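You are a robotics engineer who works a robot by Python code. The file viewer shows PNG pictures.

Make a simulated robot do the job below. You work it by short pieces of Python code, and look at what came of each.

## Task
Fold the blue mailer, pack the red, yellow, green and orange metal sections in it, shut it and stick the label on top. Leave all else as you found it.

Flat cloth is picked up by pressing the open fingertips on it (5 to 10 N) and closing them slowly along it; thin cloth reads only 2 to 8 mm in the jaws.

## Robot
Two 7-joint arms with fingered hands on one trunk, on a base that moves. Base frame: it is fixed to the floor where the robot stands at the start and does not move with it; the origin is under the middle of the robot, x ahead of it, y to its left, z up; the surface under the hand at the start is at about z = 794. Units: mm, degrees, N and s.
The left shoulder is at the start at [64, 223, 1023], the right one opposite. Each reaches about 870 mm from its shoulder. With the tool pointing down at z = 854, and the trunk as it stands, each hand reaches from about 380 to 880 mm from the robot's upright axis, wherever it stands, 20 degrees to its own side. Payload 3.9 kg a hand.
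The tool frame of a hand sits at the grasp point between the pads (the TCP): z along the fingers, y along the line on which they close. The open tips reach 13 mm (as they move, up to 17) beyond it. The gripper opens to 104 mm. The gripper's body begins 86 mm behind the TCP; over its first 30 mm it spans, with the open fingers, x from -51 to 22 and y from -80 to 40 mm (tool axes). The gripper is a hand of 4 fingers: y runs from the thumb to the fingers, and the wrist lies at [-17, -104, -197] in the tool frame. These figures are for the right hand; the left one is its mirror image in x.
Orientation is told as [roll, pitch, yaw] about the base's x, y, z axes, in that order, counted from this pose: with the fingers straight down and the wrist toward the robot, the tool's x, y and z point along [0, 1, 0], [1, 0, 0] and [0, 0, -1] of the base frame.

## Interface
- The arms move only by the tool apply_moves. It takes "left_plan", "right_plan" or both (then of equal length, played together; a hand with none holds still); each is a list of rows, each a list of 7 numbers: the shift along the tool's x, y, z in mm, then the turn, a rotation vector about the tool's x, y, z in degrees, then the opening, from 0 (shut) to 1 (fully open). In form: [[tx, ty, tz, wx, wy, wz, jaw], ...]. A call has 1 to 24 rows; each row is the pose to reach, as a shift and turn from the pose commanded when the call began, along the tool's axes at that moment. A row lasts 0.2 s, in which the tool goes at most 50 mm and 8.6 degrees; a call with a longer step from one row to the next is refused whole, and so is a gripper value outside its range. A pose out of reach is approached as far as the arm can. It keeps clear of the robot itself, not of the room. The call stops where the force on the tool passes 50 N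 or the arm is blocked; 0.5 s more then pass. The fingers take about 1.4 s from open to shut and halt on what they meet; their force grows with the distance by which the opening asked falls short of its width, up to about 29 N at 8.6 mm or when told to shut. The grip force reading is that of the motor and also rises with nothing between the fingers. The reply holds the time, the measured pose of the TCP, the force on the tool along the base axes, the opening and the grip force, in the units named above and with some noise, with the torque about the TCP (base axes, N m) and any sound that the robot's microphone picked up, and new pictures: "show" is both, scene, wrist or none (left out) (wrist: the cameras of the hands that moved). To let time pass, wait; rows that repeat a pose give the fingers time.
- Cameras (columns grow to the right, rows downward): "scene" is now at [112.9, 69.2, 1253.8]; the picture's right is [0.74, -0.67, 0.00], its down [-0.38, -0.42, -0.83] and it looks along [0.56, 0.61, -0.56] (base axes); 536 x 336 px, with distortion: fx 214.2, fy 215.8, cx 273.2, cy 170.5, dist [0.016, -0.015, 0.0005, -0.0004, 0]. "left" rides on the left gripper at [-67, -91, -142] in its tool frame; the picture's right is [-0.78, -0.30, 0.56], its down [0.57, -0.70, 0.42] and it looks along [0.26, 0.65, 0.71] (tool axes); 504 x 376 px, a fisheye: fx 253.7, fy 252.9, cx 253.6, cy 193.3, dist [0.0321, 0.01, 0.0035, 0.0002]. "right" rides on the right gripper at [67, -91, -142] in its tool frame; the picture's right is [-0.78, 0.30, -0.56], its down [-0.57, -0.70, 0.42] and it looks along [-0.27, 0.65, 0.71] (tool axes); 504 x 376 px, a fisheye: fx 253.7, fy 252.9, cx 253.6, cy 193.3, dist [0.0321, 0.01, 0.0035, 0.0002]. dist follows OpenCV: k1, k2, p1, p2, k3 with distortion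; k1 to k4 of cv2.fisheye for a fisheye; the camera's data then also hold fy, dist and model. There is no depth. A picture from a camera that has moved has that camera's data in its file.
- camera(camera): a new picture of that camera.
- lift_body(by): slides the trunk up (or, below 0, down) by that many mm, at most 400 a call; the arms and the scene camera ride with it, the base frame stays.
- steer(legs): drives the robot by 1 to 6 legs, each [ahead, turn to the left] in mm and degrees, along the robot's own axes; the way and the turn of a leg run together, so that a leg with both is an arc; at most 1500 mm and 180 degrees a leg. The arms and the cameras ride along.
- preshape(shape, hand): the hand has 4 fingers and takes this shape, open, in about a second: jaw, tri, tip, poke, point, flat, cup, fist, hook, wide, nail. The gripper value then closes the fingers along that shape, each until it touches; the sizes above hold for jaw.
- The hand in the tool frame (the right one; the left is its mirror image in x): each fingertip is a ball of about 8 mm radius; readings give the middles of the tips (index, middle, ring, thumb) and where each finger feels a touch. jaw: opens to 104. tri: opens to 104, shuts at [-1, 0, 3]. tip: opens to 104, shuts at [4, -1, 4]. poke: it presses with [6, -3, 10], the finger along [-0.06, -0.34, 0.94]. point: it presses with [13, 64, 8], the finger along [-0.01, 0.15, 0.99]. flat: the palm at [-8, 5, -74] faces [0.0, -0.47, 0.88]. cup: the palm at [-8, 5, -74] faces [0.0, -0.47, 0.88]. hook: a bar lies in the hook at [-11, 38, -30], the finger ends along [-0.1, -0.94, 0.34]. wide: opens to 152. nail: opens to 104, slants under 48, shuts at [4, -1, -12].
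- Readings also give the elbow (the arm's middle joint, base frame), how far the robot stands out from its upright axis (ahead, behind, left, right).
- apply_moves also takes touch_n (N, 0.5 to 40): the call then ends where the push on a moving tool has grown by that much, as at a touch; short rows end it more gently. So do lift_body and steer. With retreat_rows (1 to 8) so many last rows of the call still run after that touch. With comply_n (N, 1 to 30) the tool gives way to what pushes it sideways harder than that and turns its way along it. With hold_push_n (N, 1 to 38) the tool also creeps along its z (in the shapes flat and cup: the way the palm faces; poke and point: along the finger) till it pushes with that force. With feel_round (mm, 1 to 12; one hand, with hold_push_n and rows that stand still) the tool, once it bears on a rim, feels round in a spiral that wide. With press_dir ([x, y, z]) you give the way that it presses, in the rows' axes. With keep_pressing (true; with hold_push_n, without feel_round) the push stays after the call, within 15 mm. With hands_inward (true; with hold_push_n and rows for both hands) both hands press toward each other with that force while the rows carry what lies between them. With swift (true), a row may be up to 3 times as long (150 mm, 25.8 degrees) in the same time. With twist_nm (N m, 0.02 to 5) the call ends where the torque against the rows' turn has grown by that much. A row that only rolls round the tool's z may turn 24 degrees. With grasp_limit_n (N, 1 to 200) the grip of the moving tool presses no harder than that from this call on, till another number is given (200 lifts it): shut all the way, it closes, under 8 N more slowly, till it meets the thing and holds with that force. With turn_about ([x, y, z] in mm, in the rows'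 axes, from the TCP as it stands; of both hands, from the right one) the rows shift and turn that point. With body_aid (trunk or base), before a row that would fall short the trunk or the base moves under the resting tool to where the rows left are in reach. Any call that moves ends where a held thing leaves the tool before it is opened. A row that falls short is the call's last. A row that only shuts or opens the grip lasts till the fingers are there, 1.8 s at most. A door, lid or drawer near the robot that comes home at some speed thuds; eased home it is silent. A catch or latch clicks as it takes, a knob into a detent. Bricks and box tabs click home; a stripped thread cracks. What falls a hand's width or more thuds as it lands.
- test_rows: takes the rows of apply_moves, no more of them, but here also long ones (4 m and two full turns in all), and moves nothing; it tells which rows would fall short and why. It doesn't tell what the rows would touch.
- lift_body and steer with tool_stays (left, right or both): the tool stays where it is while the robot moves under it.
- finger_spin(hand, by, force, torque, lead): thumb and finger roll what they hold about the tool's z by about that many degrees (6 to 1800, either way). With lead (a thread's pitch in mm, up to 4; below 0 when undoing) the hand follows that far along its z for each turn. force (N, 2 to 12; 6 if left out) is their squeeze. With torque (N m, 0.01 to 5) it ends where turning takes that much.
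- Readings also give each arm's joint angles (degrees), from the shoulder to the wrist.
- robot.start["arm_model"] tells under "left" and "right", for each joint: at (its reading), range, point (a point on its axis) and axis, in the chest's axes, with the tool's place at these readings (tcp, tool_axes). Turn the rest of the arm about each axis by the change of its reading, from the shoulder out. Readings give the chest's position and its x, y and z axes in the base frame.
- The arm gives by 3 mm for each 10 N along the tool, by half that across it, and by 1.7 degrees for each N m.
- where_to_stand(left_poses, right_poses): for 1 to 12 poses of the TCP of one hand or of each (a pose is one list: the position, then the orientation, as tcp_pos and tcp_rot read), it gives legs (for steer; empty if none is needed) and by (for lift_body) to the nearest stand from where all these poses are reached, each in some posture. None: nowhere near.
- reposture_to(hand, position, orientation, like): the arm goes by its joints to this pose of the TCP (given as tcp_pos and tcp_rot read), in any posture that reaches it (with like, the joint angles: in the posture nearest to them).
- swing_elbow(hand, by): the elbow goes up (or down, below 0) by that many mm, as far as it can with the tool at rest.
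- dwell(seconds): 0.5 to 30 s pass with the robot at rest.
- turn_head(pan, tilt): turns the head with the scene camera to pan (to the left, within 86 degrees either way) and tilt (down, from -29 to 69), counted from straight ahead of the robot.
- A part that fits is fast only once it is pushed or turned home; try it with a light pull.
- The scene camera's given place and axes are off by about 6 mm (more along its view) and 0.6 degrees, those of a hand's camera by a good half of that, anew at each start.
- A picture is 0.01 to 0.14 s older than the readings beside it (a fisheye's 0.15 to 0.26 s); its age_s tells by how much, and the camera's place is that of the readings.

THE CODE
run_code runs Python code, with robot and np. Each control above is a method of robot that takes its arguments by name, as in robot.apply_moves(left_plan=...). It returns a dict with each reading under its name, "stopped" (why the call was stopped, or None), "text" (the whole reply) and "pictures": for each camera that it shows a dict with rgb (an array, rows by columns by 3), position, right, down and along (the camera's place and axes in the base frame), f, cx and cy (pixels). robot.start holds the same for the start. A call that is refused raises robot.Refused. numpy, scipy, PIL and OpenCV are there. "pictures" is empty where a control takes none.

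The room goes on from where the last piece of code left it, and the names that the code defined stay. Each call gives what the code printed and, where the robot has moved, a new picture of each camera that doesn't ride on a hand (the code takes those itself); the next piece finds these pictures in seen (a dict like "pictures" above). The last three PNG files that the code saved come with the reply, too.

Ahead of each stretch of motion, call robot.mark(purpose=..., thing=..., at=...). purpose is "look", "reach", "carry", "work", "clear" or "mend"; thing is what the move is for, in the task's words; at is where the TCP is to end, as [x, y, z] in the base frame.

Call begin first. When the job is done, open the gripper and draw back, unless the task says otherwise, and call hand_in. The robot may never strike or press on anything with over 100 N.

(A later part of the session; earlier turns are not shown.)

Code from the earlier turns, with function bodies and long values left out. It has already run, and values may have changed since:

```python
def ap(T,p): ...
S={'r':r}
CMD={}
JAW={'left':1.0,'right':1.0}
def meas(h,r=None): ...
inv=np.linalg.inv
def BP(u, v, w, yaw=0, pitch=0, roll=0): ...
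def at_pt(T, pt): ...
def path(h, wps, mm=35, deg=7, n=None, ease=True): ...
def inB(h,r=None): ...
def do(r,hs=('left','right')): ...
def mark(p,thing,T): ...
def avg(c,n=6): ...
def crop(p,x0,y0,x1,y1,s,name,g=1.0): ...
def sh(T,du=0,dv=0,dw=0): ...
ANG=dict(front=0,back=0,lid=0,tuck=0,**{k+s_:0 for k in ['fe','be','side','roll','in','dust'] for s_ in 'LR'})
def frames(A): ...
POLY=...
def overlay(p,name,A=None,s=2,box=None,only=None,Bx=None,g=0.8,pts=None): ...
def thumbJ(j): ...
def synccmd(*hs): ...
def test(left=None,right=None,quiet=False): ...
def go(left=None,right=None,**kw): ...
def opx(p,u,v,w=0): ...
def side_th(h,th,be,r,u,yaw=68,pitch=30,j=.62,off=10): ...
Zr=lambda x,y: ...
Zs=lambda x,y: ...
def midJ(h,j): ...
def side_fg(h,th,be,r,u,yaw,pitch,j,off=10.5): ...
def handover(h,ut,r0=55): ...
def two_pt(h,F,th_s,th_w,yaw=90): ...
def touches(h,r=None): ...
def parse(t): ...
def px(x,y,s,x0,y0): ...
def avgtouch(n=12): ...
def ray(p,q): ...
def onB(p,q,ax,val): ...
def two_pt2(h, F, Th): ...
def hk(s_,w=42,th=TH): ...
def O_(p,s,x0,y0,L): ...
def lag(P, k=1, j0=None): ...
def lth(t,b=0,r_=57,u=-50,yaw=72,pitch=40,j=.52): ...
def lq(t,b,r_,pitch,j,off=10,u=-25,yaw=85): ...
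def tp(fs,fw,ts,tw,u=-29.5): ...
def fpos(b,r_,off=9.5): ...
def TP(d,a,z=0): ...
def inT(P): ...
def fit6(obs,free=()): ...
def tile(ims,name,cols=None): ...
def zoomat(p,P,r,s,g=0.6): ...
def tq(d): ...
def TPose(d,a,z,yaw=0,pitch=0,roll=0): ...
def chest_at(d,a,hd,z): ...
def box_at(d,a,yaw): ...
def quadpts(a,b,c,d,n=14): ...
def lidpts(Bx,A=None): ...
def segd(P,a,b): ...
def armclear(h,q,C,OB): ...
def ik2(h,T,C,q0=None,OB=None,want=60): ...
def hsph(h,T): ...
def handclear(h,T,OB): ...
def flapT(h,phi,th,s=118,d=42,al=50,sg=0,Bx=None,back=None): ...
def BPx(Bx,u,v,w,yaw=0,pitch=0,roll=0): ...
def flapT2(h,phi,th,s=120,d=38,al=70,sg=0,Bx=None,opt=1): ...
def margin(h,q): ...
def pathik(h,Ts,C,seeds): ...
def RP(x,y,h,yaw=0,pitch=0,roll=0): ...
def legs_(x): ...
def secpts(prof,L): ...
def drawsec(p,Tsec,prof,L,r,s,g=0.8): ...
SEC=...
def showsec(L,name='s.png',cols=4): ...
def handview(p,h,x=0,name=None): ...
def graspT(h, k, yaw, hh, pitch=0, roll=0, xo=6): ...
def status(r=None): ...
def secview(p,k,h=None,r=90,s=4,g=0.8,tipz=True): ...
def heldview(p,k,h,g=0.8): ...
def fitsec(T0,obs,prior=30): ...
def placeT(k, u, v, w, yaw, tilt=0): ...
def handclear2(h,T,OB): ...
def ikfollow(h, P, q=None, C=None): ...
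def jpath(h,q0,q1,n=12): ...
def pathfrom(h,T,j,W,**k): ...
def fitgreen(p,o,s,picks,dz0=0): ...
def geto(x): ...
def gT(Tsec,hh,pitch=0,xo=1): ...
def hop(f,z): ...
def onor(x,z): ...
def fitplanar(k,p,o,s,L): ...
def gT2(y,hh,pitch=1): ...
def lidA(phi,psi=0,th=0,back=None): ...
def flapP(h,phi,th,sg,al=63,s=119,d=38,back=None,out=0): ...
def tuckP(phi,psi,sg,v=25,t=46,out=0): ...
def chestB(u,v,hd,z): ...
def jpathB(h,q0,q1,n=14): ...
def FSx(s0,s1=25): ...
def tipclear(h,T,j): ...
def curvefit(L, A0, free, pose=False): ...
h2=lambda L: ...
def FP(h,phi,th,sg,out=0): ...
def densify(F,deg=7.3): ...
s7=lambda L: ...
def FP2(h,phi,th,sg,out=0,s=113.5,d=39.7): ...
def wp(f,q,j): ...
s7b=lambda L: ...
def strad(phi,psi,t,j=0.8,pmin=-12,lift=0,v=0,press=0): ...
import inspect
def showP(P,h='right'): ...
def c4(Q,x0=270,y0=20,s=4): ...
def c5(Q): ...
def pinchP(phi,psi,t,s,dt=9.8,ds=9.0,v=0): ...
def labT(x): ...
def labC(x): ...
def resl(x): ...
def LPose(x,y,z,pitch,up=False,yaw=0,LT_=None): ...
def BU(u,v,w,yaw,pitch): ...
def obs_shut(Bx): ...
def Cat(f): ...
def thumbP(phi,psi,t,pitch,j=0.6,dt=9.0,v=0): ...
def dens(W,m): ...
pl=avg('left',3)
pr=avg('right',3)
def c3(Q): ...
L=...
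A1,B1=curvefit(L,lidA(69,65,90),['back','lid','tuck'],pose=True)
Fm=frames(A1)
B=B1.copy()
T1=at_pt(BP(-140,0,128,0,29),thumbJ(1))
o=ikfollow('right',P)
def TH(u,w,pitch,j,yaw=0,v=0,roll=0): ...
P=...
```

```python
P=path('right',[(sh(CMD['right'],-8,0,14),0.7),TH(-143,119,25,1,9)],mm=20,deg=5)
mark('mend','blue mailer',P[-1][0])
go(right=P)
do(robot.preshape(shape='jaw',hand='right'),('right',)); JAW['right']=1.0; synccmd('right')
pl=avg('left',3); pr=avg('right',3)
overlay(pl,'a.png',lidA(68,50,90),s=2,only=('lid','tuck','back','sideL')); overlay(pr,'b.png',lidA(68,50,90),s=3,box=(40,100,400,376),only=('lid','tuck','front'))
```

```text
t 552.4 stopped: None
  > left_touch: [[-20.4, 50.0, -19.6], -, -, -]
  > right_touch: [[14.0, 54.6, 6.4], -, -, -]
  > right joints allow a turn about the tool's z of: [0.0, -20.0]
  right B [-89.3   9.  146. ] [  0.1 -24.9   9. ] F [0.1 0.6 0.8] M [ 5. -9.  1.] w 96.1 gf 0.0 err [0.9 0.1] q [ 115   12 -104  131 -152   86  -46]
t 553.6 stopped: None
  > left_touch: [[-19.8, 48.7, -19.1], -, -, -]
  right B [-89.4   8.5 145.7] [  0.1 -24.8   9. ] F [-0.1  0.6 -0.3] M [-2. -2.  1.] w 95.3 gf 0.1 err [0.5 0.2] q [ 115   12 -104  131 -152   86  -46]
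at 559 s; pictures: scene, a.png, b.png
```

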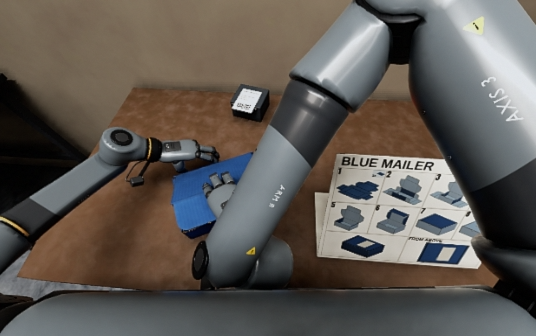

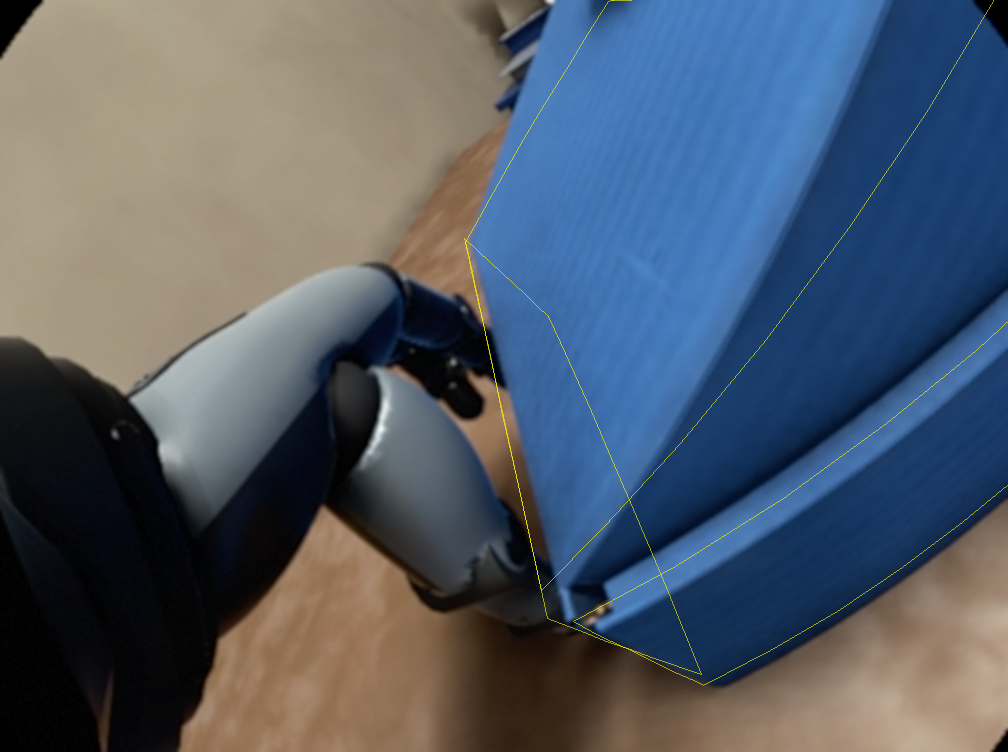

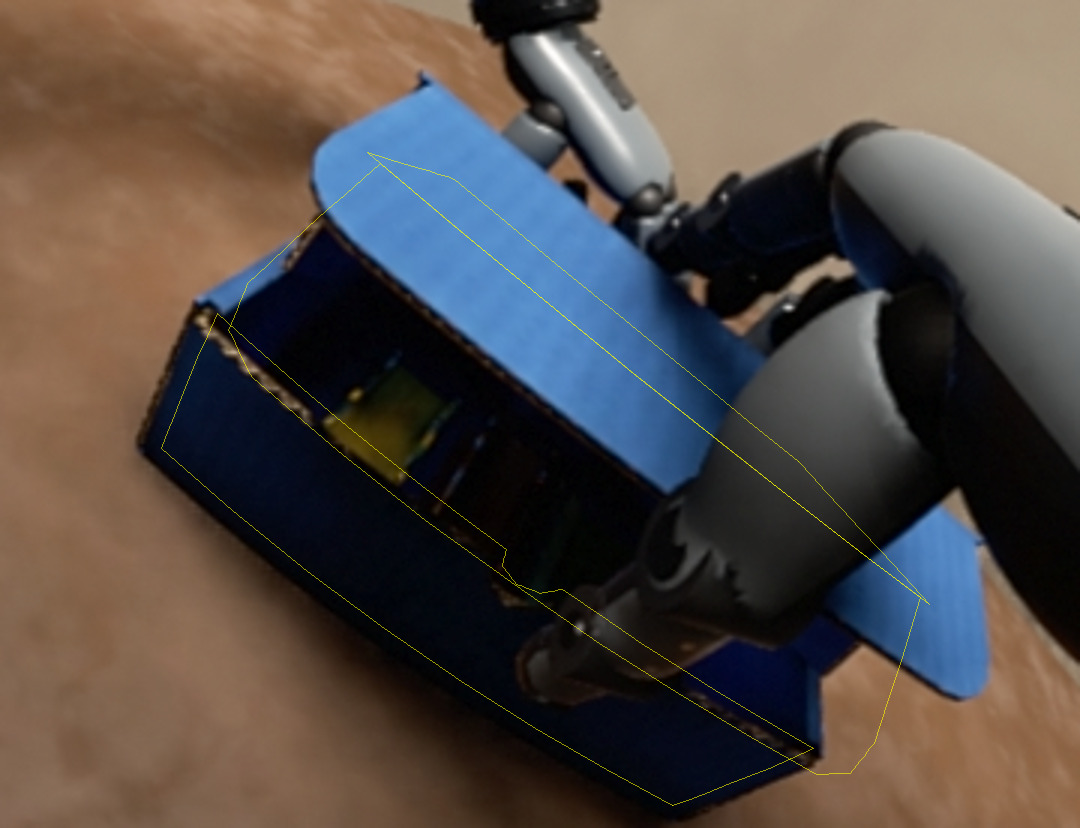

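```python
pl=avg('left',3); pr=avg('right',3); ps=avg('scene',3)
crop(pr,40,100,400,376,3,'c.png')
L=[(pr,c3([(424,71)]),'lid',[(316,113)]),(pr,c3([(985,541)]),'lid',[(316,-113)]),
   (pr,c3([(520,150),(600,217),(740,332)]),'lid',[(316,-113),(316,113)]),
   (pr,c3([(370,115),(322,142),(311,180),(325,218),(450,322),(600,445),(655,487),(860,640),(955,698),(985,688),(988,620)]),'tuck',POLY['tuck'][::-1]),
   (pr,c3([(139,447)]),'base',[(-82,123.75)]),(pr,c3([(678,820)]),'base',[(-82,-123.75)]),
   (pl,h2([(722,686)]),'base',[(80.5,123.75)]),(pl,h2([(860,609),(1000,502)]),'base',[(80.5,123.75),(-80.5,123.75)]),
   (pl,h2([(497,330),(528,460),(555,570)]),'lid',[(157.5,-113),(157.5,113)]),
   (pl,h2([(490,190),(520,110),(550,20)]),'lid',[(157.5,-113),(316,-113)]),
   (pl,h2([(640,490),(725,352),(810,190),(880,30)]),'lid',[(157.5,113),(316,113)]),
  ]
A1,B1=curvefit(L,lidA(57,48,90),['lid','tuck'],pose=True)
print('phi',A1['lid']+A1['back']-90)
Fm=frames(A1); print('thumb',ap(inv(B1),ap(meas('right'),thumbJ(1))).round(1),'tip',ap(Fm['tuck'],[385,0,1.5]).round(),'crease',ap(Fm['tuck'],[316,0,1.5]).round())
print('fingers in lid',ap(inv(B1@Fm['lid']),ap(meas('right'),np.array(S['r']['right_fingertips']))).round(1),S['r']['right_fingertips'])
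overlay(pl,'a.png',A1,s=2,only=('lid','tuck','back','sideL'),Bx=B1); overlay(pr,'b.png',A1,s=3,box=(40,100,400,376),only=('lid','tuck','front'),Bx=B1)
```

```text
{'lid': np.float64(62.2), 'tuck': np.float64(41.2)} [-5.   2.8  0.3] [-1.4 -0.1 -1.6  0.2  1.   0.9  1.5  0.1  0.4  1.7  0.9  0.3  0.7  0.7  1.9  1.4  2.7  2.9 -0.8 -0.  -1.7 -0.2  1.3 -0.3  0.7  0.2  0.4  1.3  2.3  0.8  1.7
  0.2  1.7  1.5  0.9  0.1]
phi 57.57831411264689
thumb [-138.3   -2.2  119.7] tip [-115.    0.  153.] crease [-47.   0. 163.]
fingers in lid [[306.   27.  -10.1]
 [301.7   3.4 -12.6]
 [304.  -19.7  -8.8]
 [368.9  -2.2  87. ]] [[12.8, 58.6, 2.9], [-11.3, 59.8, 3.6], [-33.5, 52.2, 2.2], [-0.1, -60.0, 1.2]]
at 564 s; pictures: c.png, a.png, b.png
```

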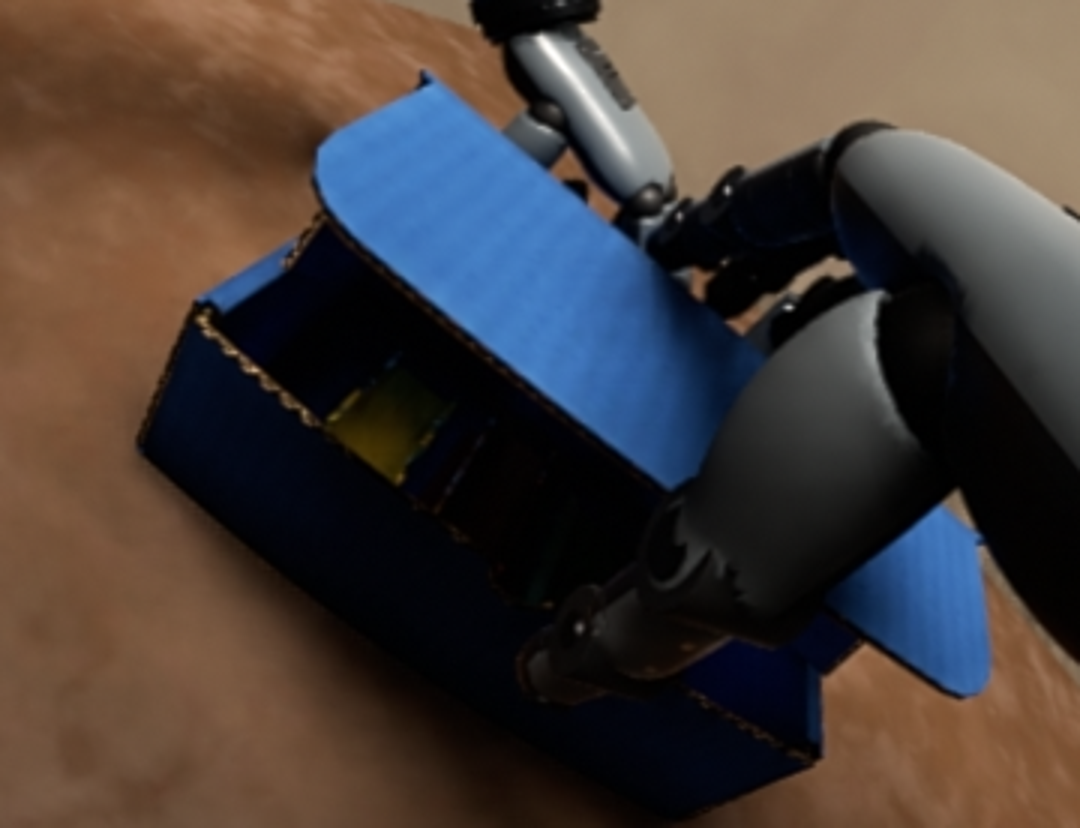

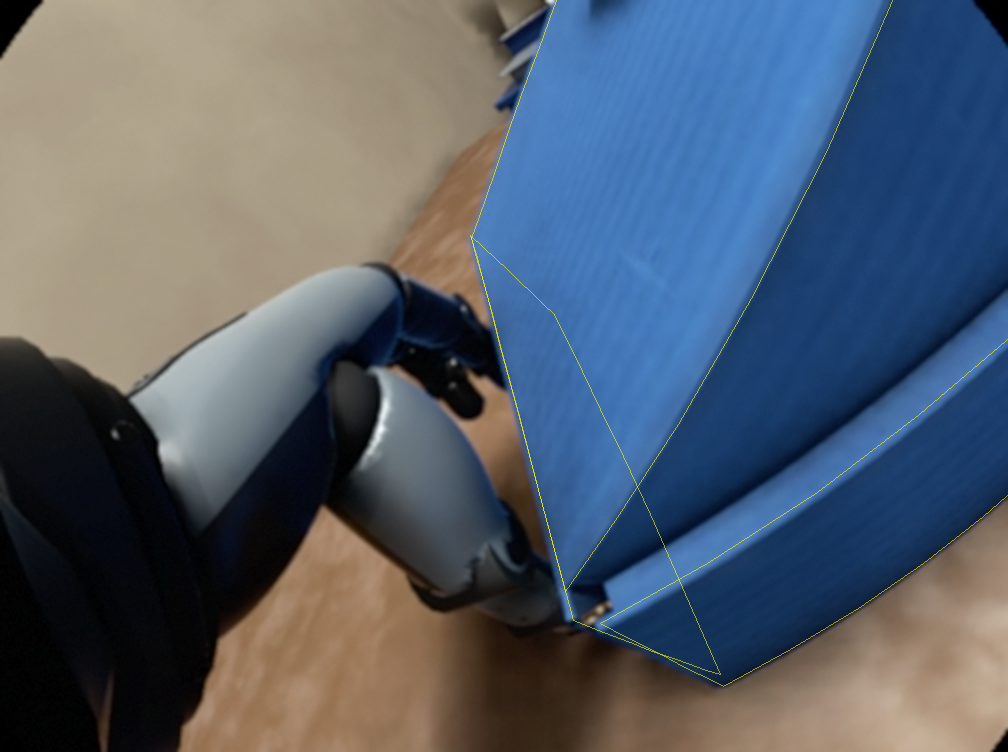

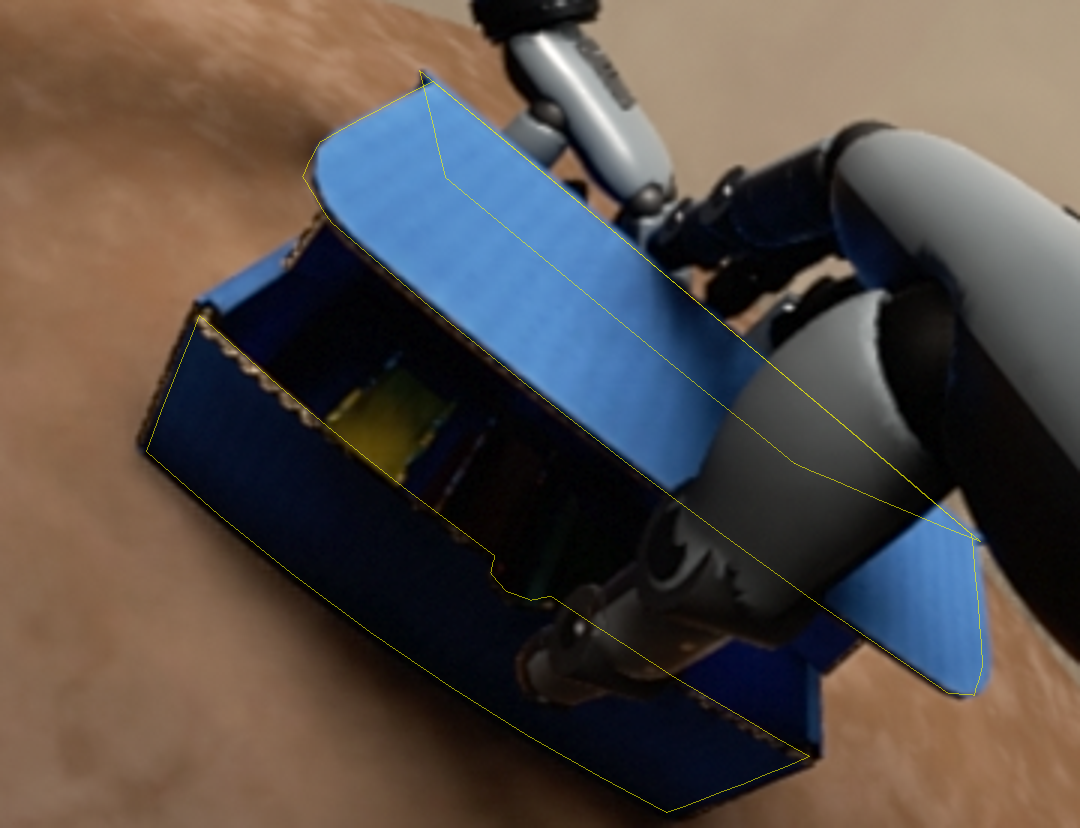

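```python
B=B1.copy(); ANG.update({k:A1[k] for k in ('back','lid','tuck')})
def splay(j): return 2+65*(j-.6)
def edgeP(phi,psi,j,h=6,gap=10.5,off=0,yaw=3):
    Fm=frames(lidA(phi,psi)); E=ap(Fm['tuck'],[385,0,1.5]); fi=np.array([0,8+51*j,4.0])
    def pose(p):
        a=np.radians(splay(j)-p); n=np.array([np.cos(a),0,-np.sin(a)]); up=np.array([np.sin(a),0,np.cos(a)])
        return at_pt(BP(*(E-(9.3+off)*n-h*up),yaw,p),thumbJ(j))
    ps=np.linspace(-20,45,261); g=np.array([-(ap(inv(B@Fm['lid']),ap(pose(p),fi))[2])+1.5-gap for p in ps])
    return pose(ps[np.argmin(abs(g))]),j
def faceP(phi,ball,j,gap=9.0,yaw=3):
    Fm=frames(lidA(phi,0)); fi=np.array([0,8+51*j,4.0]); pose=lambda p: at_pt(BP(ball[0],0,ball[1],yaw,p),thumbJ(j))
    ps=np.linspace(-20,45,261); g=np.array([-(ap(inv(B@Fm['lid']),ap(pose(p),fi))[2])+1.5-gap for p in ps])
    return pose(ps[np.argmin(abs(g))]),j
W=[faceP(57.5,(-136,134),1,11,6),edgeP(57.5,42,1,4,off=2),edgeP(57.5,52,1,5,off=-1),edgeP(57.5,62,1,6,off=-1.5),edgeP(57.5,72,.98,6,off=-1.5),edgeP(57.5,82,.95,6,off=-2),edgeP(57.5,92,.9,6,off=-2),edgeP(57.5,102,.85,6,off=-2)]
showP([(CMD['right'],1)]+W)
W2=[faceP(62,(-80,90),.8),faceP(66,(-81,89),.75),faceP(71,(-82,89),.7)]
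showP(W2)
P=path('right',W[:2],mm=14,deg=5,ease=False)+dens(W[1:],2)[1:]
print(len(P),test(right=P+W2))
print(inB('left',S['r']))
```

```text
[-84.   6. 145.] pitch 24.7 j 1 thumb [-138.   -2.  119.] fing [-30.  15. 166.]
[-78.   6. 149.] pitch 13.7 j 1 thumb [-136.   -0.  134.] fing [-20.  12. 159.]
[-67.   3. 155.] pitch 0.2 j 1 thumb [-127.    0.  154.] fing [ -8.   6. 151.]
[-62.   3. 146.] pitch 5.7 j 1 thumb [-122.    0.  139.] fing [ -3.   6. 148.]
[-57.   3. 138.] pitch 10.7 j 1 thumb [-116.    0.  126.] fing [  2.   6. 145.]
[-52.   3. 131.] pitch 15.0 j 0.98 thumb [-109.   -0.  115.] fing [  5.   6. 143.]
[-45.   3. 125.] pitch 19.0 j 0.95 thumb [-100.   -0.  106.] fing [  9.   6. 140.]
[-39.   3. 121.] pitch 23.2 j 0.9 thumb [-89.  -0.  98.] fing [ 12.   5. 138.]
[-31.   2. 116.] pitch 26.0 j 0.85 thumb [-78.  -0.  92.] fing [ 17.   5. 135.]
[-35.   2. 112.] pitch 24.2 j 0.8 thumb [-80.  -0.  90.] fing [ 11.   5. 129.]
[-38.   2. 110.] pitch 23.0 j 0.75 thumb [-81.   0.  89.] fing [  6.   5. 124.]
[-41.   2. 106.] pitch 19.5 j 0.7 thumb [-82.   0.  89.] fing [  2.   4. 117.]
test 21 ['every row is in reach']
18 True
(array([109.2,  40.3,  48.6]), array([ -0.1, -15.3, -89.9]))
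at 567 s; pictures: scene
```

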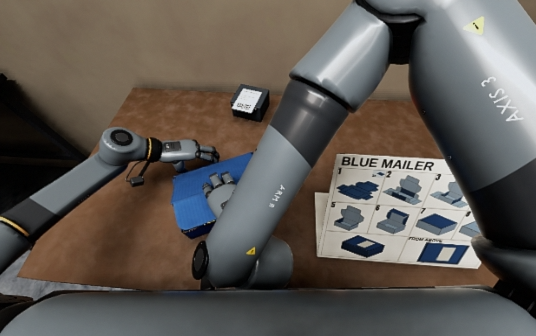

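```python
W=[faceP(57.5,(-136,134),1,11,6),edgeP(57.5,42,1,4,off=2),edgeP(57.5,52,1,5,off=-1),edgeP(57.5,62,1,6,off=-1.5),edgeP(57.5,72,1,6,off=-1.5),edgeP(57.5,82,1,6,off=-2),edgeP(57.5,92,1,6,off=-2),edgeP(57.5,102,1,6,off=-2)]
showP(W)
P=path('right',W[:2],mm=14,deg=5,ease=False)+dens(W[1:5],2)[1:]
mark('work','blue mailer',P[-1][0])
r=go(right=P)
pl=avg('left',3); pr=avg('right',3)
overlay(pl,'a.png',lidA(57.5,72,90),s=2,only=('lid','tuck','back','sideL')); overlay(pr,'b.png',lidA(57.5,72,90),s=3,box=(40,100,400,376),only=('lid','tuck','front'))
```

```text
[-78.   6. 149.] pitch 13.7 j 1 thumb [-136.   -0.  134.] fing [-20.  12. 159.]
[-67.   3. 155.] pitch 0.2 j 1 thumb [-127.    0.  154.] fing [ -8.   6. 151.]
[-62.   3. 146.] pitch 5.7 j 1 thumb [-122.    0.  139.] fing [ -3.   6. 148.]
[-57.   3. 138.] pitch 10.7 j 1 thumb [-116.    0.  126.] fing [  2.   6. 145.]
[-51.   3. 131.] pitch 14.0 j 1 thumb [-109.    0.  116.] fing [  7.   6. 141.]
[-42.   3. 124.] pitch 15.7 j 1 thumb [-100.   -0.  107.] fing [ 16.   6. 136.]
[-33.   3. 117.] pitch 16.2 j 1 thumb [-90.   0. 100.] fing [ 25.   6. 130.]
[-22.   3. 111.] pitch 15.2 j 1 thumb [-80.  -0.  95.] fing [ 36.   6. 123.]
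t 570.5 stopped: None
  > left_touch: [[-19.1, 50.1, -19.4], -, -, -]
  > right_touch: [[13.4, 54.9, 7.3], [-11.1, 54.7, 7.8], -, [0.7, -51.4, -12.5]]
  > right joints allow a turn about the tool's z of: [320.0, -120.0]
  right B [-52.9   2.8 132. ] [  0.3 -14.    3. ] F [-3.5 -0.2  2.2] M [ 2. -8.  1.] w 91.5 gf 0.1 err [2.4 0.3] q [ 113   16 -103  122 -140   72  -55]
at 574 s; pictures: scene, a.png, b.png
```

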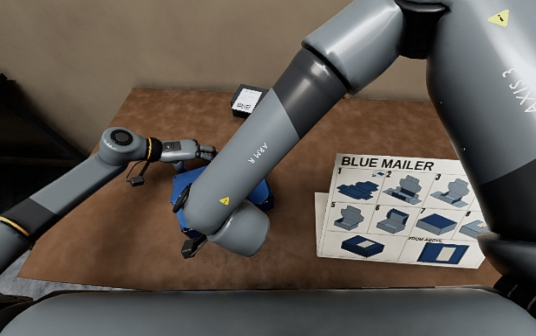

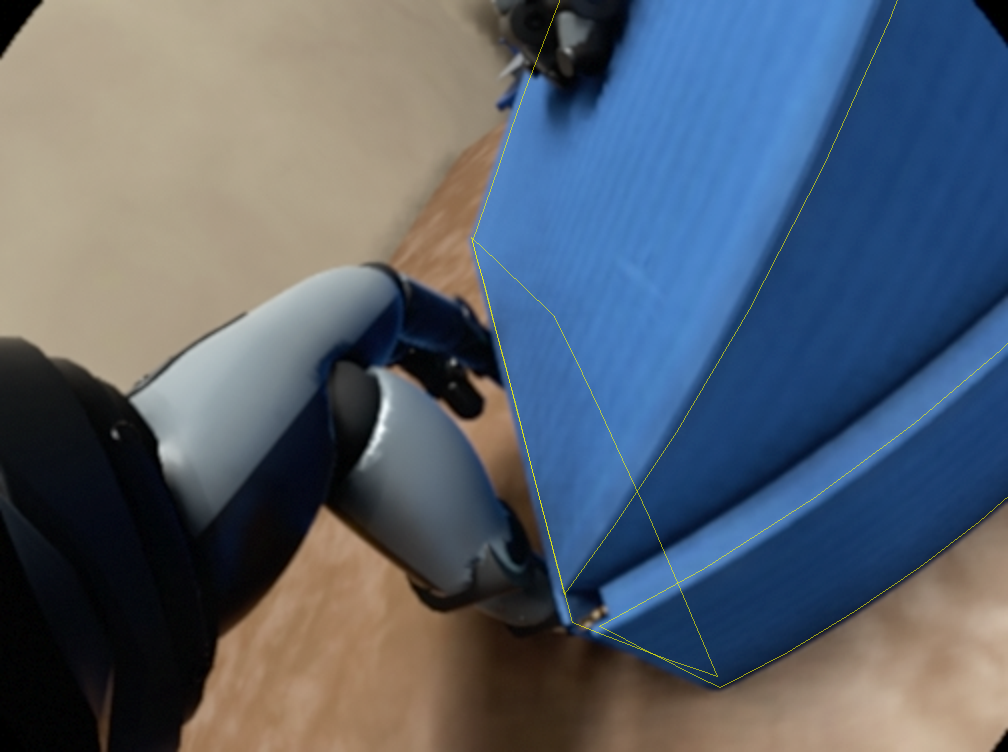

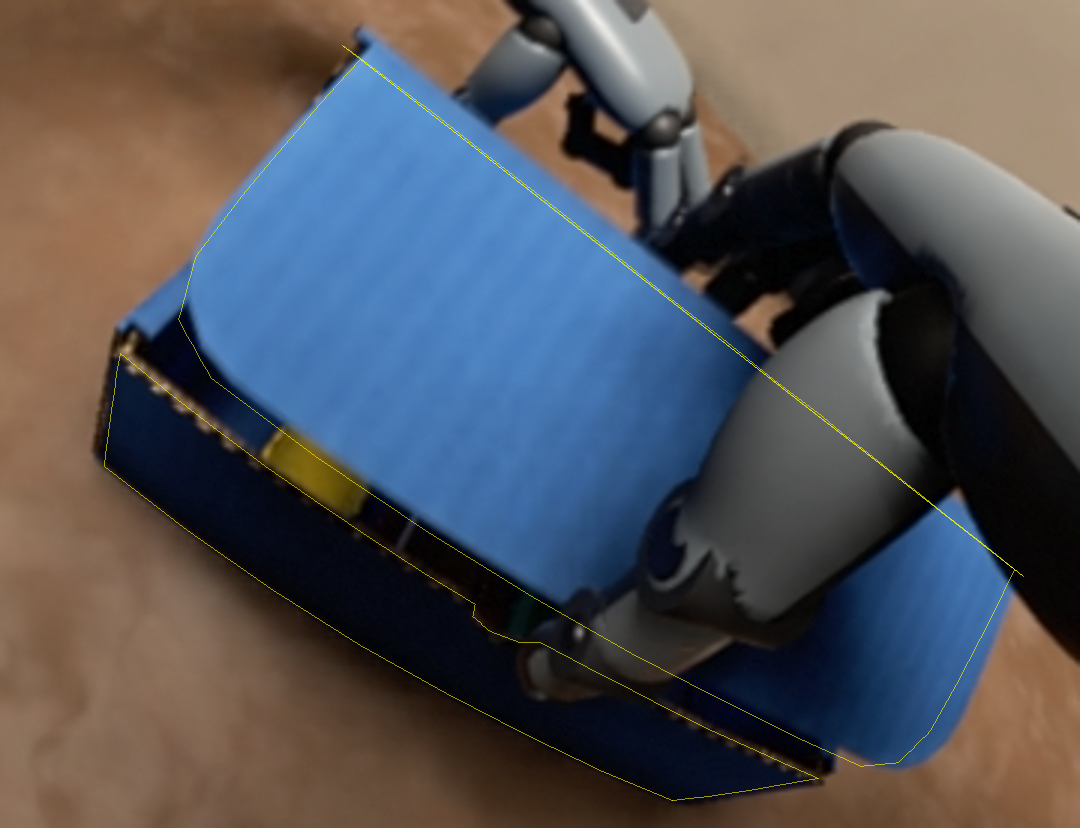

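```python
W3=[(CMD['right'],1),edgeP(57.5,82,1,7,off=-3),edgeP(57.5,92,1,8,off=-4),edgeP(57.5,102,1,9,off=-5)]
showP(W3)
P=dens(W3,2)[1:]
mark('work','blue mailer',P[-1][0])
r=go(right=P)
pl=avg('left',3); pr=avg('right',3)
Tm=meas('right'); print([None if t is None else ap(inv(B)@Tm,t).round(1) for t in r['right_touch']])
overlay(pl,'a.png',lidA(57.5,102,90),s=2,only=('lid','tuck','back','sideL')); overlay(pr,'b.png',lidA(57.5,102,90),s=3,box=(40,100,400,376),only=('lid','tuck','front'))
```

```text
[-51.   3. 131.] pitch 14.0 j 1 thumb [-109.    0.  116.] fing [  7.   6. 141.]
[-42.   3. 123.] pitch 16.2 j 1 thumb [-99.  -0. 105.] fing [ 16.   6. 136.]
[-31.   3. 116.] pitch 17.2 j 1 thumb [-89.  -0.  97.] fing [ 26.   6. 129.]
[-19.   3. 109.] pitch 16.5 j 1 thumb [-77.   0.  91.] fing [ 38.   6. 122.]
t 576.4 stopped: None
  > left_touch: [[-19.1, 49.9, -18.4], -, -, -]
  > right_touch: [[12.5, 51.2, 7.0], -, -, [0.2, -51.6, -11.2]]
  > right joints allow a turn about the tool's z of: [320.0, -110.0]
  right B [-20.4   3.3 114.3] [  0.5 -18.1   2.8] F [-5.3 -0.6  7.6] M [ 17. -79.   0.] w 90.7 gf 0.1 err [5.7 1.7] q [ 111   13 -106  117 -146   72  -52]
[array([ 29.8,  18.4, 123.6]), None, None, array([-72.8,   0.9, 108.9])]
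at 580 s; pictures: scene, a.png, b.png
```

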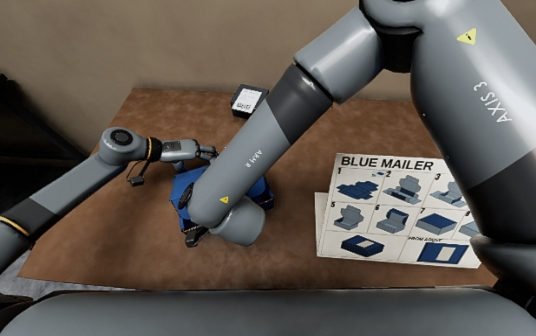

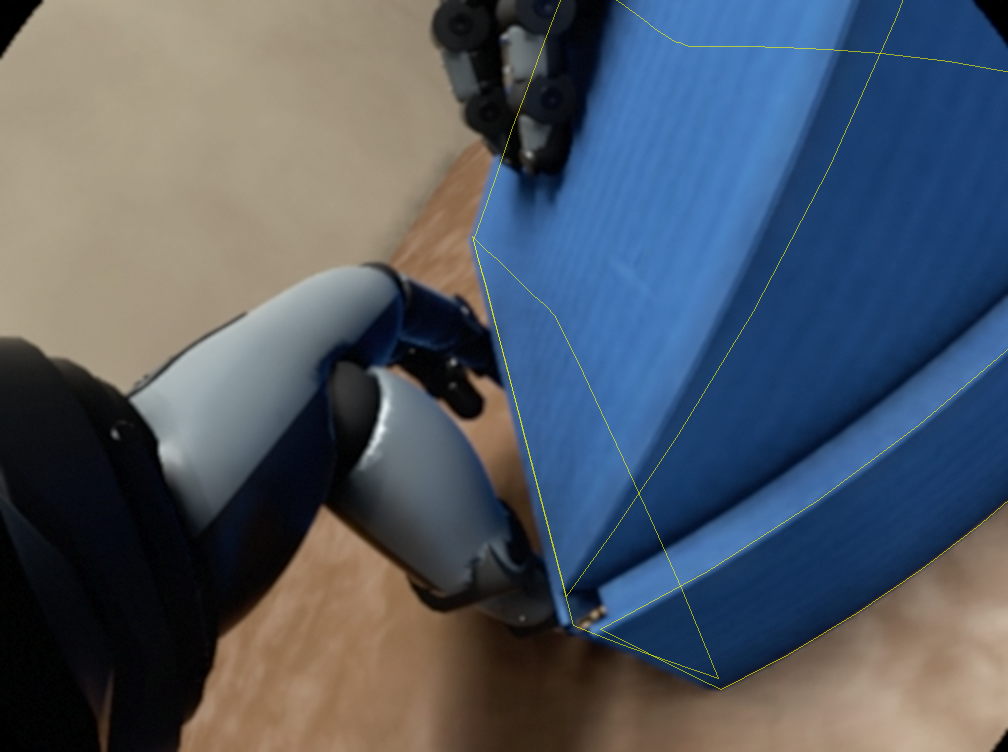

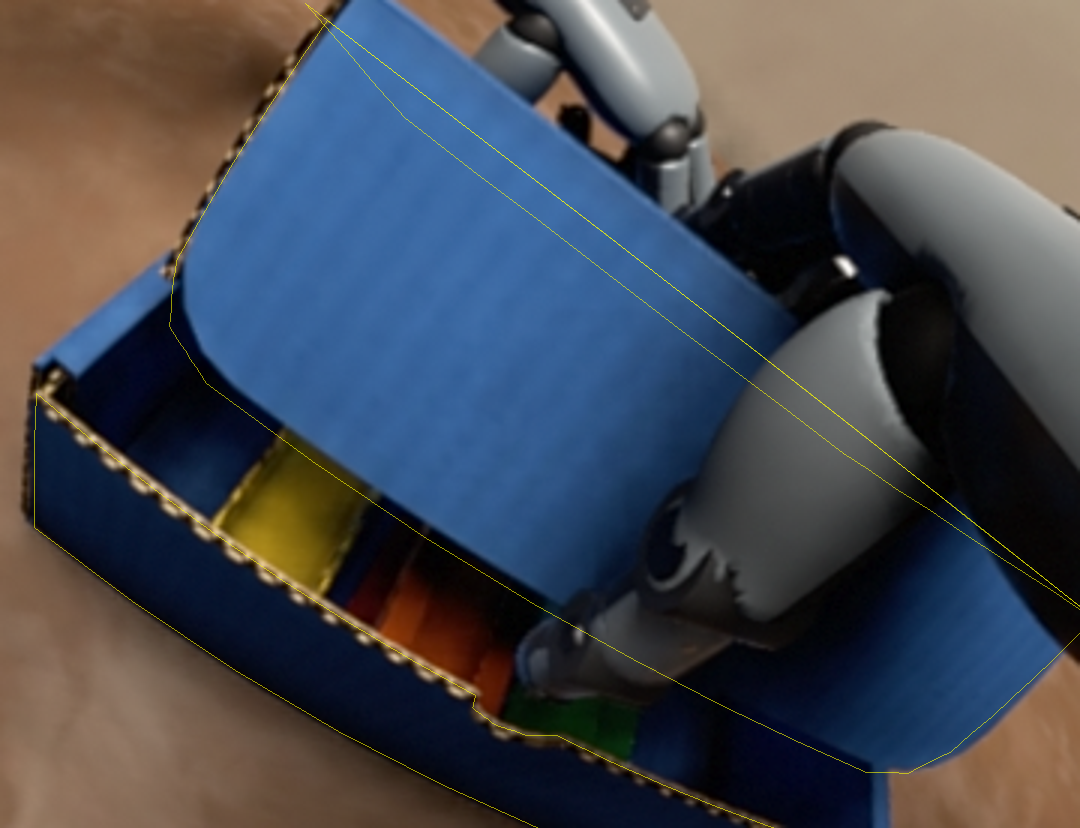

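```python
W4=[(CMD['right'],1),faceP(59,(-76,88),.92,9),faceP(63,(-76,88),.83,8),faceP(67,(-76,88),.75,7),faceP(71,(-77,89),.7,7)]
showP(W4)
P=dens(W4,2)[1:]
mark('work','blue mailer',P[-1][0])
r=go(right=P+[P[-1]],touch_n=16)
pl=avg('left',3); pr=avg('right',3)
Tm=meas('right'); print([None if t is None else ap(inv(B)@Tm,t).round(1) for t in r.get('right_touch',[])])
overlay(pl,'a.png',lidA(70,100,90),s=2,only=('lid','tuck','back','sideL')); overlay(pr,'b.png',lidA(70,100,90),s=3,box=(40,100,400,376),only=('lid','tuck','front'))
```

```text
[-19.   3. 109.] pitch 16.5 j 1 thumb [-77.   0.  91.] fing [ 38.   6. 122.]
[-23.   3. 108.] pitch 19.7 j 0.92 thumb [-76.   0.  88.] fing [ 30.   6. 123.]
[-28.   3. 107.] pitch 20.2 j 0.83 thumb [-76.   0.  88.] fing [ 20.   5. 121.]
[-32.   2. 106.] pitch 19.2 j 0.75 thumb [-76.  -0.  88.] fing [ 13.   5. 117.]
[-35.   2. 104.] pitch 16.5 j 0.7 thumb [-77.  -0.  89.] fing [  8.   4. 113.]
t 582.5 stopped: None
  > right_touch: [[12.0, 49.5, 8.0], [-10.8, 48.6, 9.0], -, [-1.3, -42.1, 7.0]]
  > right joints allow a turn about the tool's z of: [320.0, -120.0]
  right B [-34.2   1.6 105.3] [ -0.  -17.    2.9] F [-0.1 -0.4  3.2] M [  3. -18.  -7.] w 88.3 gf 4.7 err [1.4 0.5] q [ 111   12 -107  118 -146   74  -52]
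[array([ 14.8,  16.2, 112.1]), array([ 15.4,  -6.6, 110.9]), None, array([-72.3,  -1.6,  86.3])]
at 582 s; pictures: scene, a.png, b.png
```

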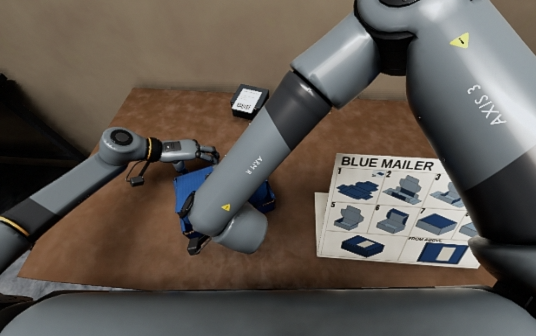

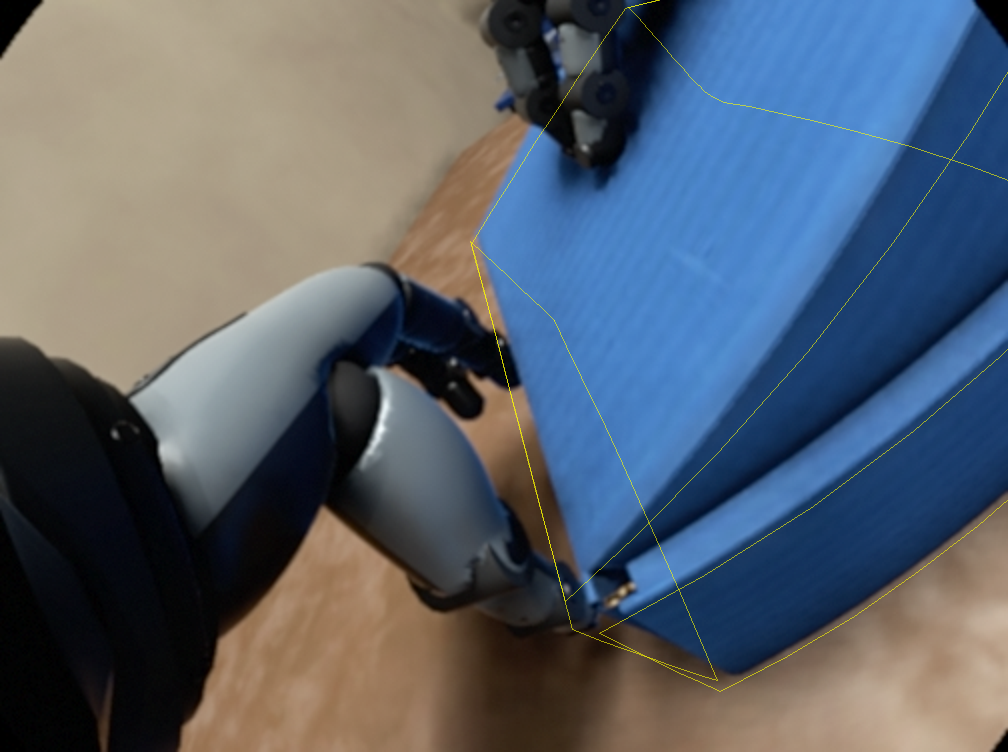

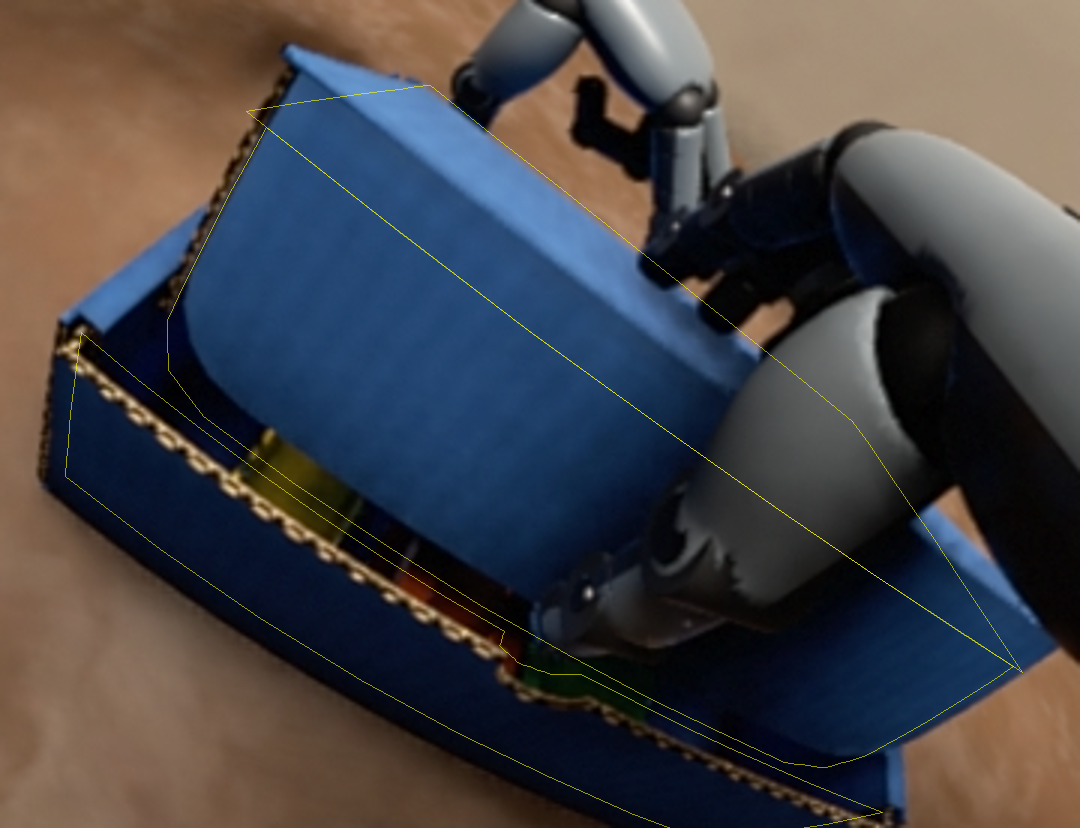

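```python
L=[(pr,c3([(284,47)]),'lid',[(316,113)]),(pr,c3([(1056,648)]),'lid',[(316,-113)]),
   (pr,c3([(400,140),(550,258),(700,372)]),'lid',[(316,-113),(316,113)]),
   (pr,c3([(240,185),(190,290),(186,335),(215,388),(350,492),(510,595),(830,754),(870,750),(960,703)]),'tuck',POLY['tuck'][::-1]),
   (pr,c3([(40,484)]),'base',[(-82,123.75)]),
   (pr,c3([(140,416),(300,532),(450,630),(700,755),(820,808)]),'front',[(-157,-120),(-157,120)]),
   (pl,h2([(738,674)]),'base',[(80.5,123.75)]),(pl,h2([(860,603),(1000,495)]),'base',[(80.5,123.75),(-80.5,123.75)]),
   (pl,h2([(503,330),(545,460),(575,550)]),'lid',[(157.5,-113),(157.5,113)]),
   (pl,h2([(495,200),(515,155),(610,20)]),'lid',[(157.5,-113),(316,-113)]),
   (pl,h2([(670,465),(770,335),(880,190),(965,40)]),'lid',[(157.5,113),(316,113)]),
  ]
A1,B1=curvefit(L,lidA(64,108,90),['lid','tuck'],pose=True)
print('phi',A1['lid']+A1['back']-90)
Fm=frames(A1); Tm=meas('right'); tips=np.array(S['r']['right_fingertips']); print('tips',ap(inv(B1)@Tm,tips).round(1),'tip',ap(Fm['tuck'],[385,0,1.5]).round(),'crease',ap(Fm['tuck'],[316,0,1.5]).round())
print('fingers in lid',ap(inv(B1@Fm['lid'])@Tm,tips[:3]).round(1),'thumb in tuck',ap(inv(B1@Fm['tuck'])@Tm,tips[3]).round(1),tips)
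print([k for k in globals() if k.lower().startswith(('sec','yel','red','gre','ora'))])
overlay(pl,'a.png',A1,s=2,only=('lid','tuck','back','sideL'),Bx=B1); overlay(pr,'b.png',A1,s=3,box=(40,100,400,376),only=('lid','tuck','front'),Bx=B1)
```

```text
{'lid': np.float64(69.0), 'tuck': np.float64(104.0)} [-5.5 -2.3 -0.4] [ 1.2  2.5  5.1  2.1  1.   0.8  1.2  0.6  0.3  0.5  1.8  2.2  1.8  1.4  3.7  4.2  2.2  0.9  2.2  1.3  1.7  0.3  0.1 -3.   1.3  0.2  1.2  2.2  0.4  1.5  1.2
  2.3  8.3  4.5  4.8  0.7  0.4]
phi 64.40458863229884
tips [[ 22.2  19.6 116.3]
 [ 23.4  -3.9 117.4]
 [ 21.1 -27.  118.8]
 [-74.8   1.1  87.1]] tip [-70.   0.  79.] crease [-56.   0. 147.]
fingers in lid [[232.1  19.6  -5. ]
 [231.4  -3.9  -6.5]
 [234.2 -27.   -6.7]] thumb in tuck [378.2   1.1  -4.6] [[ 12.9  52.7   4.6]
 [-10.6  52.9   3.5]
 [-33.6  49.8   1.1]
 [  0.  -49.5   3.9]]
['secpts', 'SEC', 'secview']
at 582 s; pictures: a.png, b.png
```

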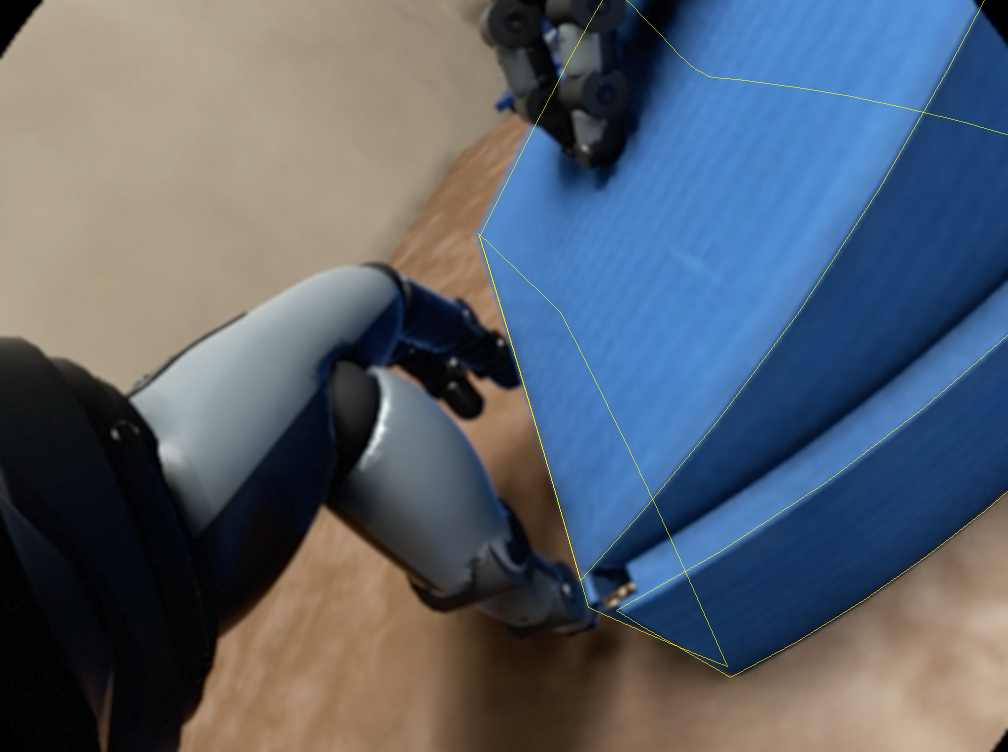

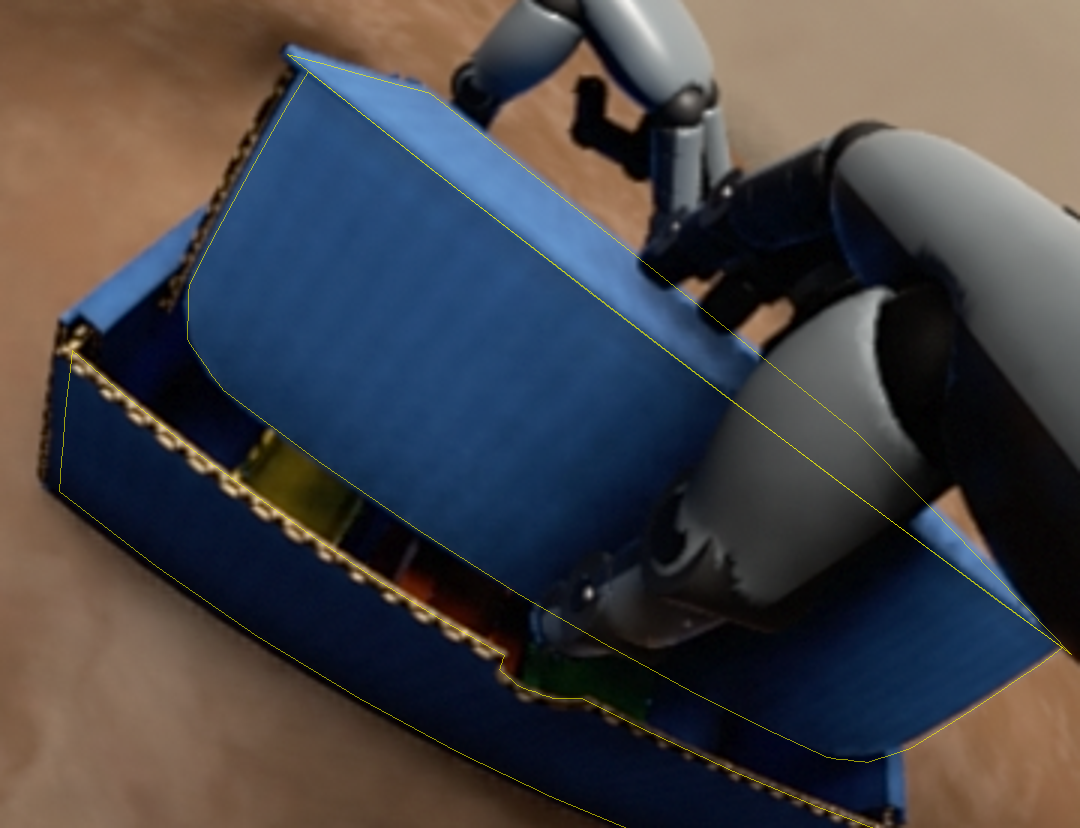

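```python
print(SEC if not isinstance(SEC,np.ndarray) else SEC.shape)
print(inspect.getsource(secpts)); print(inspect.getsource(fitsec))
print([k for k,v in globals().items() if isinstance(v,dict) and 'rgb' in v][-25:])
crop(pr,100,220,300,360,5,'a.png',0.6)
print(ap(inv(B1),np.array(pr['position'])))
```

```text
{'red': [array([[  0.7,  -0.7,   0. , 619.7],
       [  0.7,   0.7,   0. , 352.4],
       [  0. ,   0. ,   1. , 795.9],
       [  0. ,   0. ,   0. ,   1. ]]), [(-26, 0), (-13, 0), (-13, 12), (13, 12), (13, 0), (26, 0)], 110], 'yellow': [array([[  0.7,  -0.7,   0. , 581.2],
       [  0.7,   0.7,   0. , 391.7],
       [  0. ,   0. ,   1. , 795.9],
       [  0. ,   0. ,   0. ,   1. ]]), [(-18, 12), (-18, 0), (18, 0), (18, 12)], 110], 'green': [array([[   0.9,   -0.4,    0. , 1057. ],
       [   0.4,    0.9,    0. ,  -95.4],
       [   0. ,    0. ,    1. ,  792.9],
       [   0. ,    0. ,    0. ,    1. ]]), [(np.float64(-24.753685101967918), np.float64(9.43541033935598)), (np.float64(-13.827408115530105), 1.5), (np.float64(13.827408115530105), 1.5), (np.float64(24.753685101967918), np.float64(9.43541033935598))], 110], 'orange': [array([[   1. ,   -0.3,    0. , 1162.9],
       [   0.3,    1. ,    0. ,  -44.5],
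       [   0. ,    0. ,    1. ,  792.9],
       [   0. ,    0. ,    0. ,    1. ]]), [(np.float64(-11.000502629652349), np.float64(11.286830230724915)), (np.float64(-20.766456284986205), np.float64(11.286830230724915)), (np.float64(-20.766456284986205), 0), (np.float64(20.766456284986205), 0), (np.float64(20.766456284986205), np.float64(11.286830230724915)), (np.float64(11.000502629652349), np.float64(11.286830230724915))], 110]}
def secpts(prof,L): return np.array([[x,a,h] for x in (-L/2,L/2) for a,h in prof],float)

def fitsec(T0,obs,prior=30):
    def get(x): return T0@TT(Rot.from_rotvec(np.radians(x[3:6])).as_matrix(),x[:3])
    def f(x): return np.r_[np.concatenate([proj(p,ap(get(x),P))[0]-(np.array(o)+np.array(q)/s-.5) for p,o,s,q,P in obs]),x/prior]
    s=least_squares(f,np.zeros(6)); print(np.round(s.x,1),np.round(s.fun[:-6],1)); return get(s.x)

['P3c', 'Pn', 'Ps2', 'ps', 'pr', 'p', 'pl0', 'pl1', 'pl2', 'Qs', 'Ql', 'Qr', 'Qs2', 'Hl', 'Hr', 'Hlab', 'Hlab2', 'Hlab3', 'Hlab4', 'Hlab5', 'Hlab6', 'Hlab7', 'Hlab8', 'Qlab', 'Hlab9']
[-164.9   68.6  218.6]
at 582 s; pictures: a.png
```

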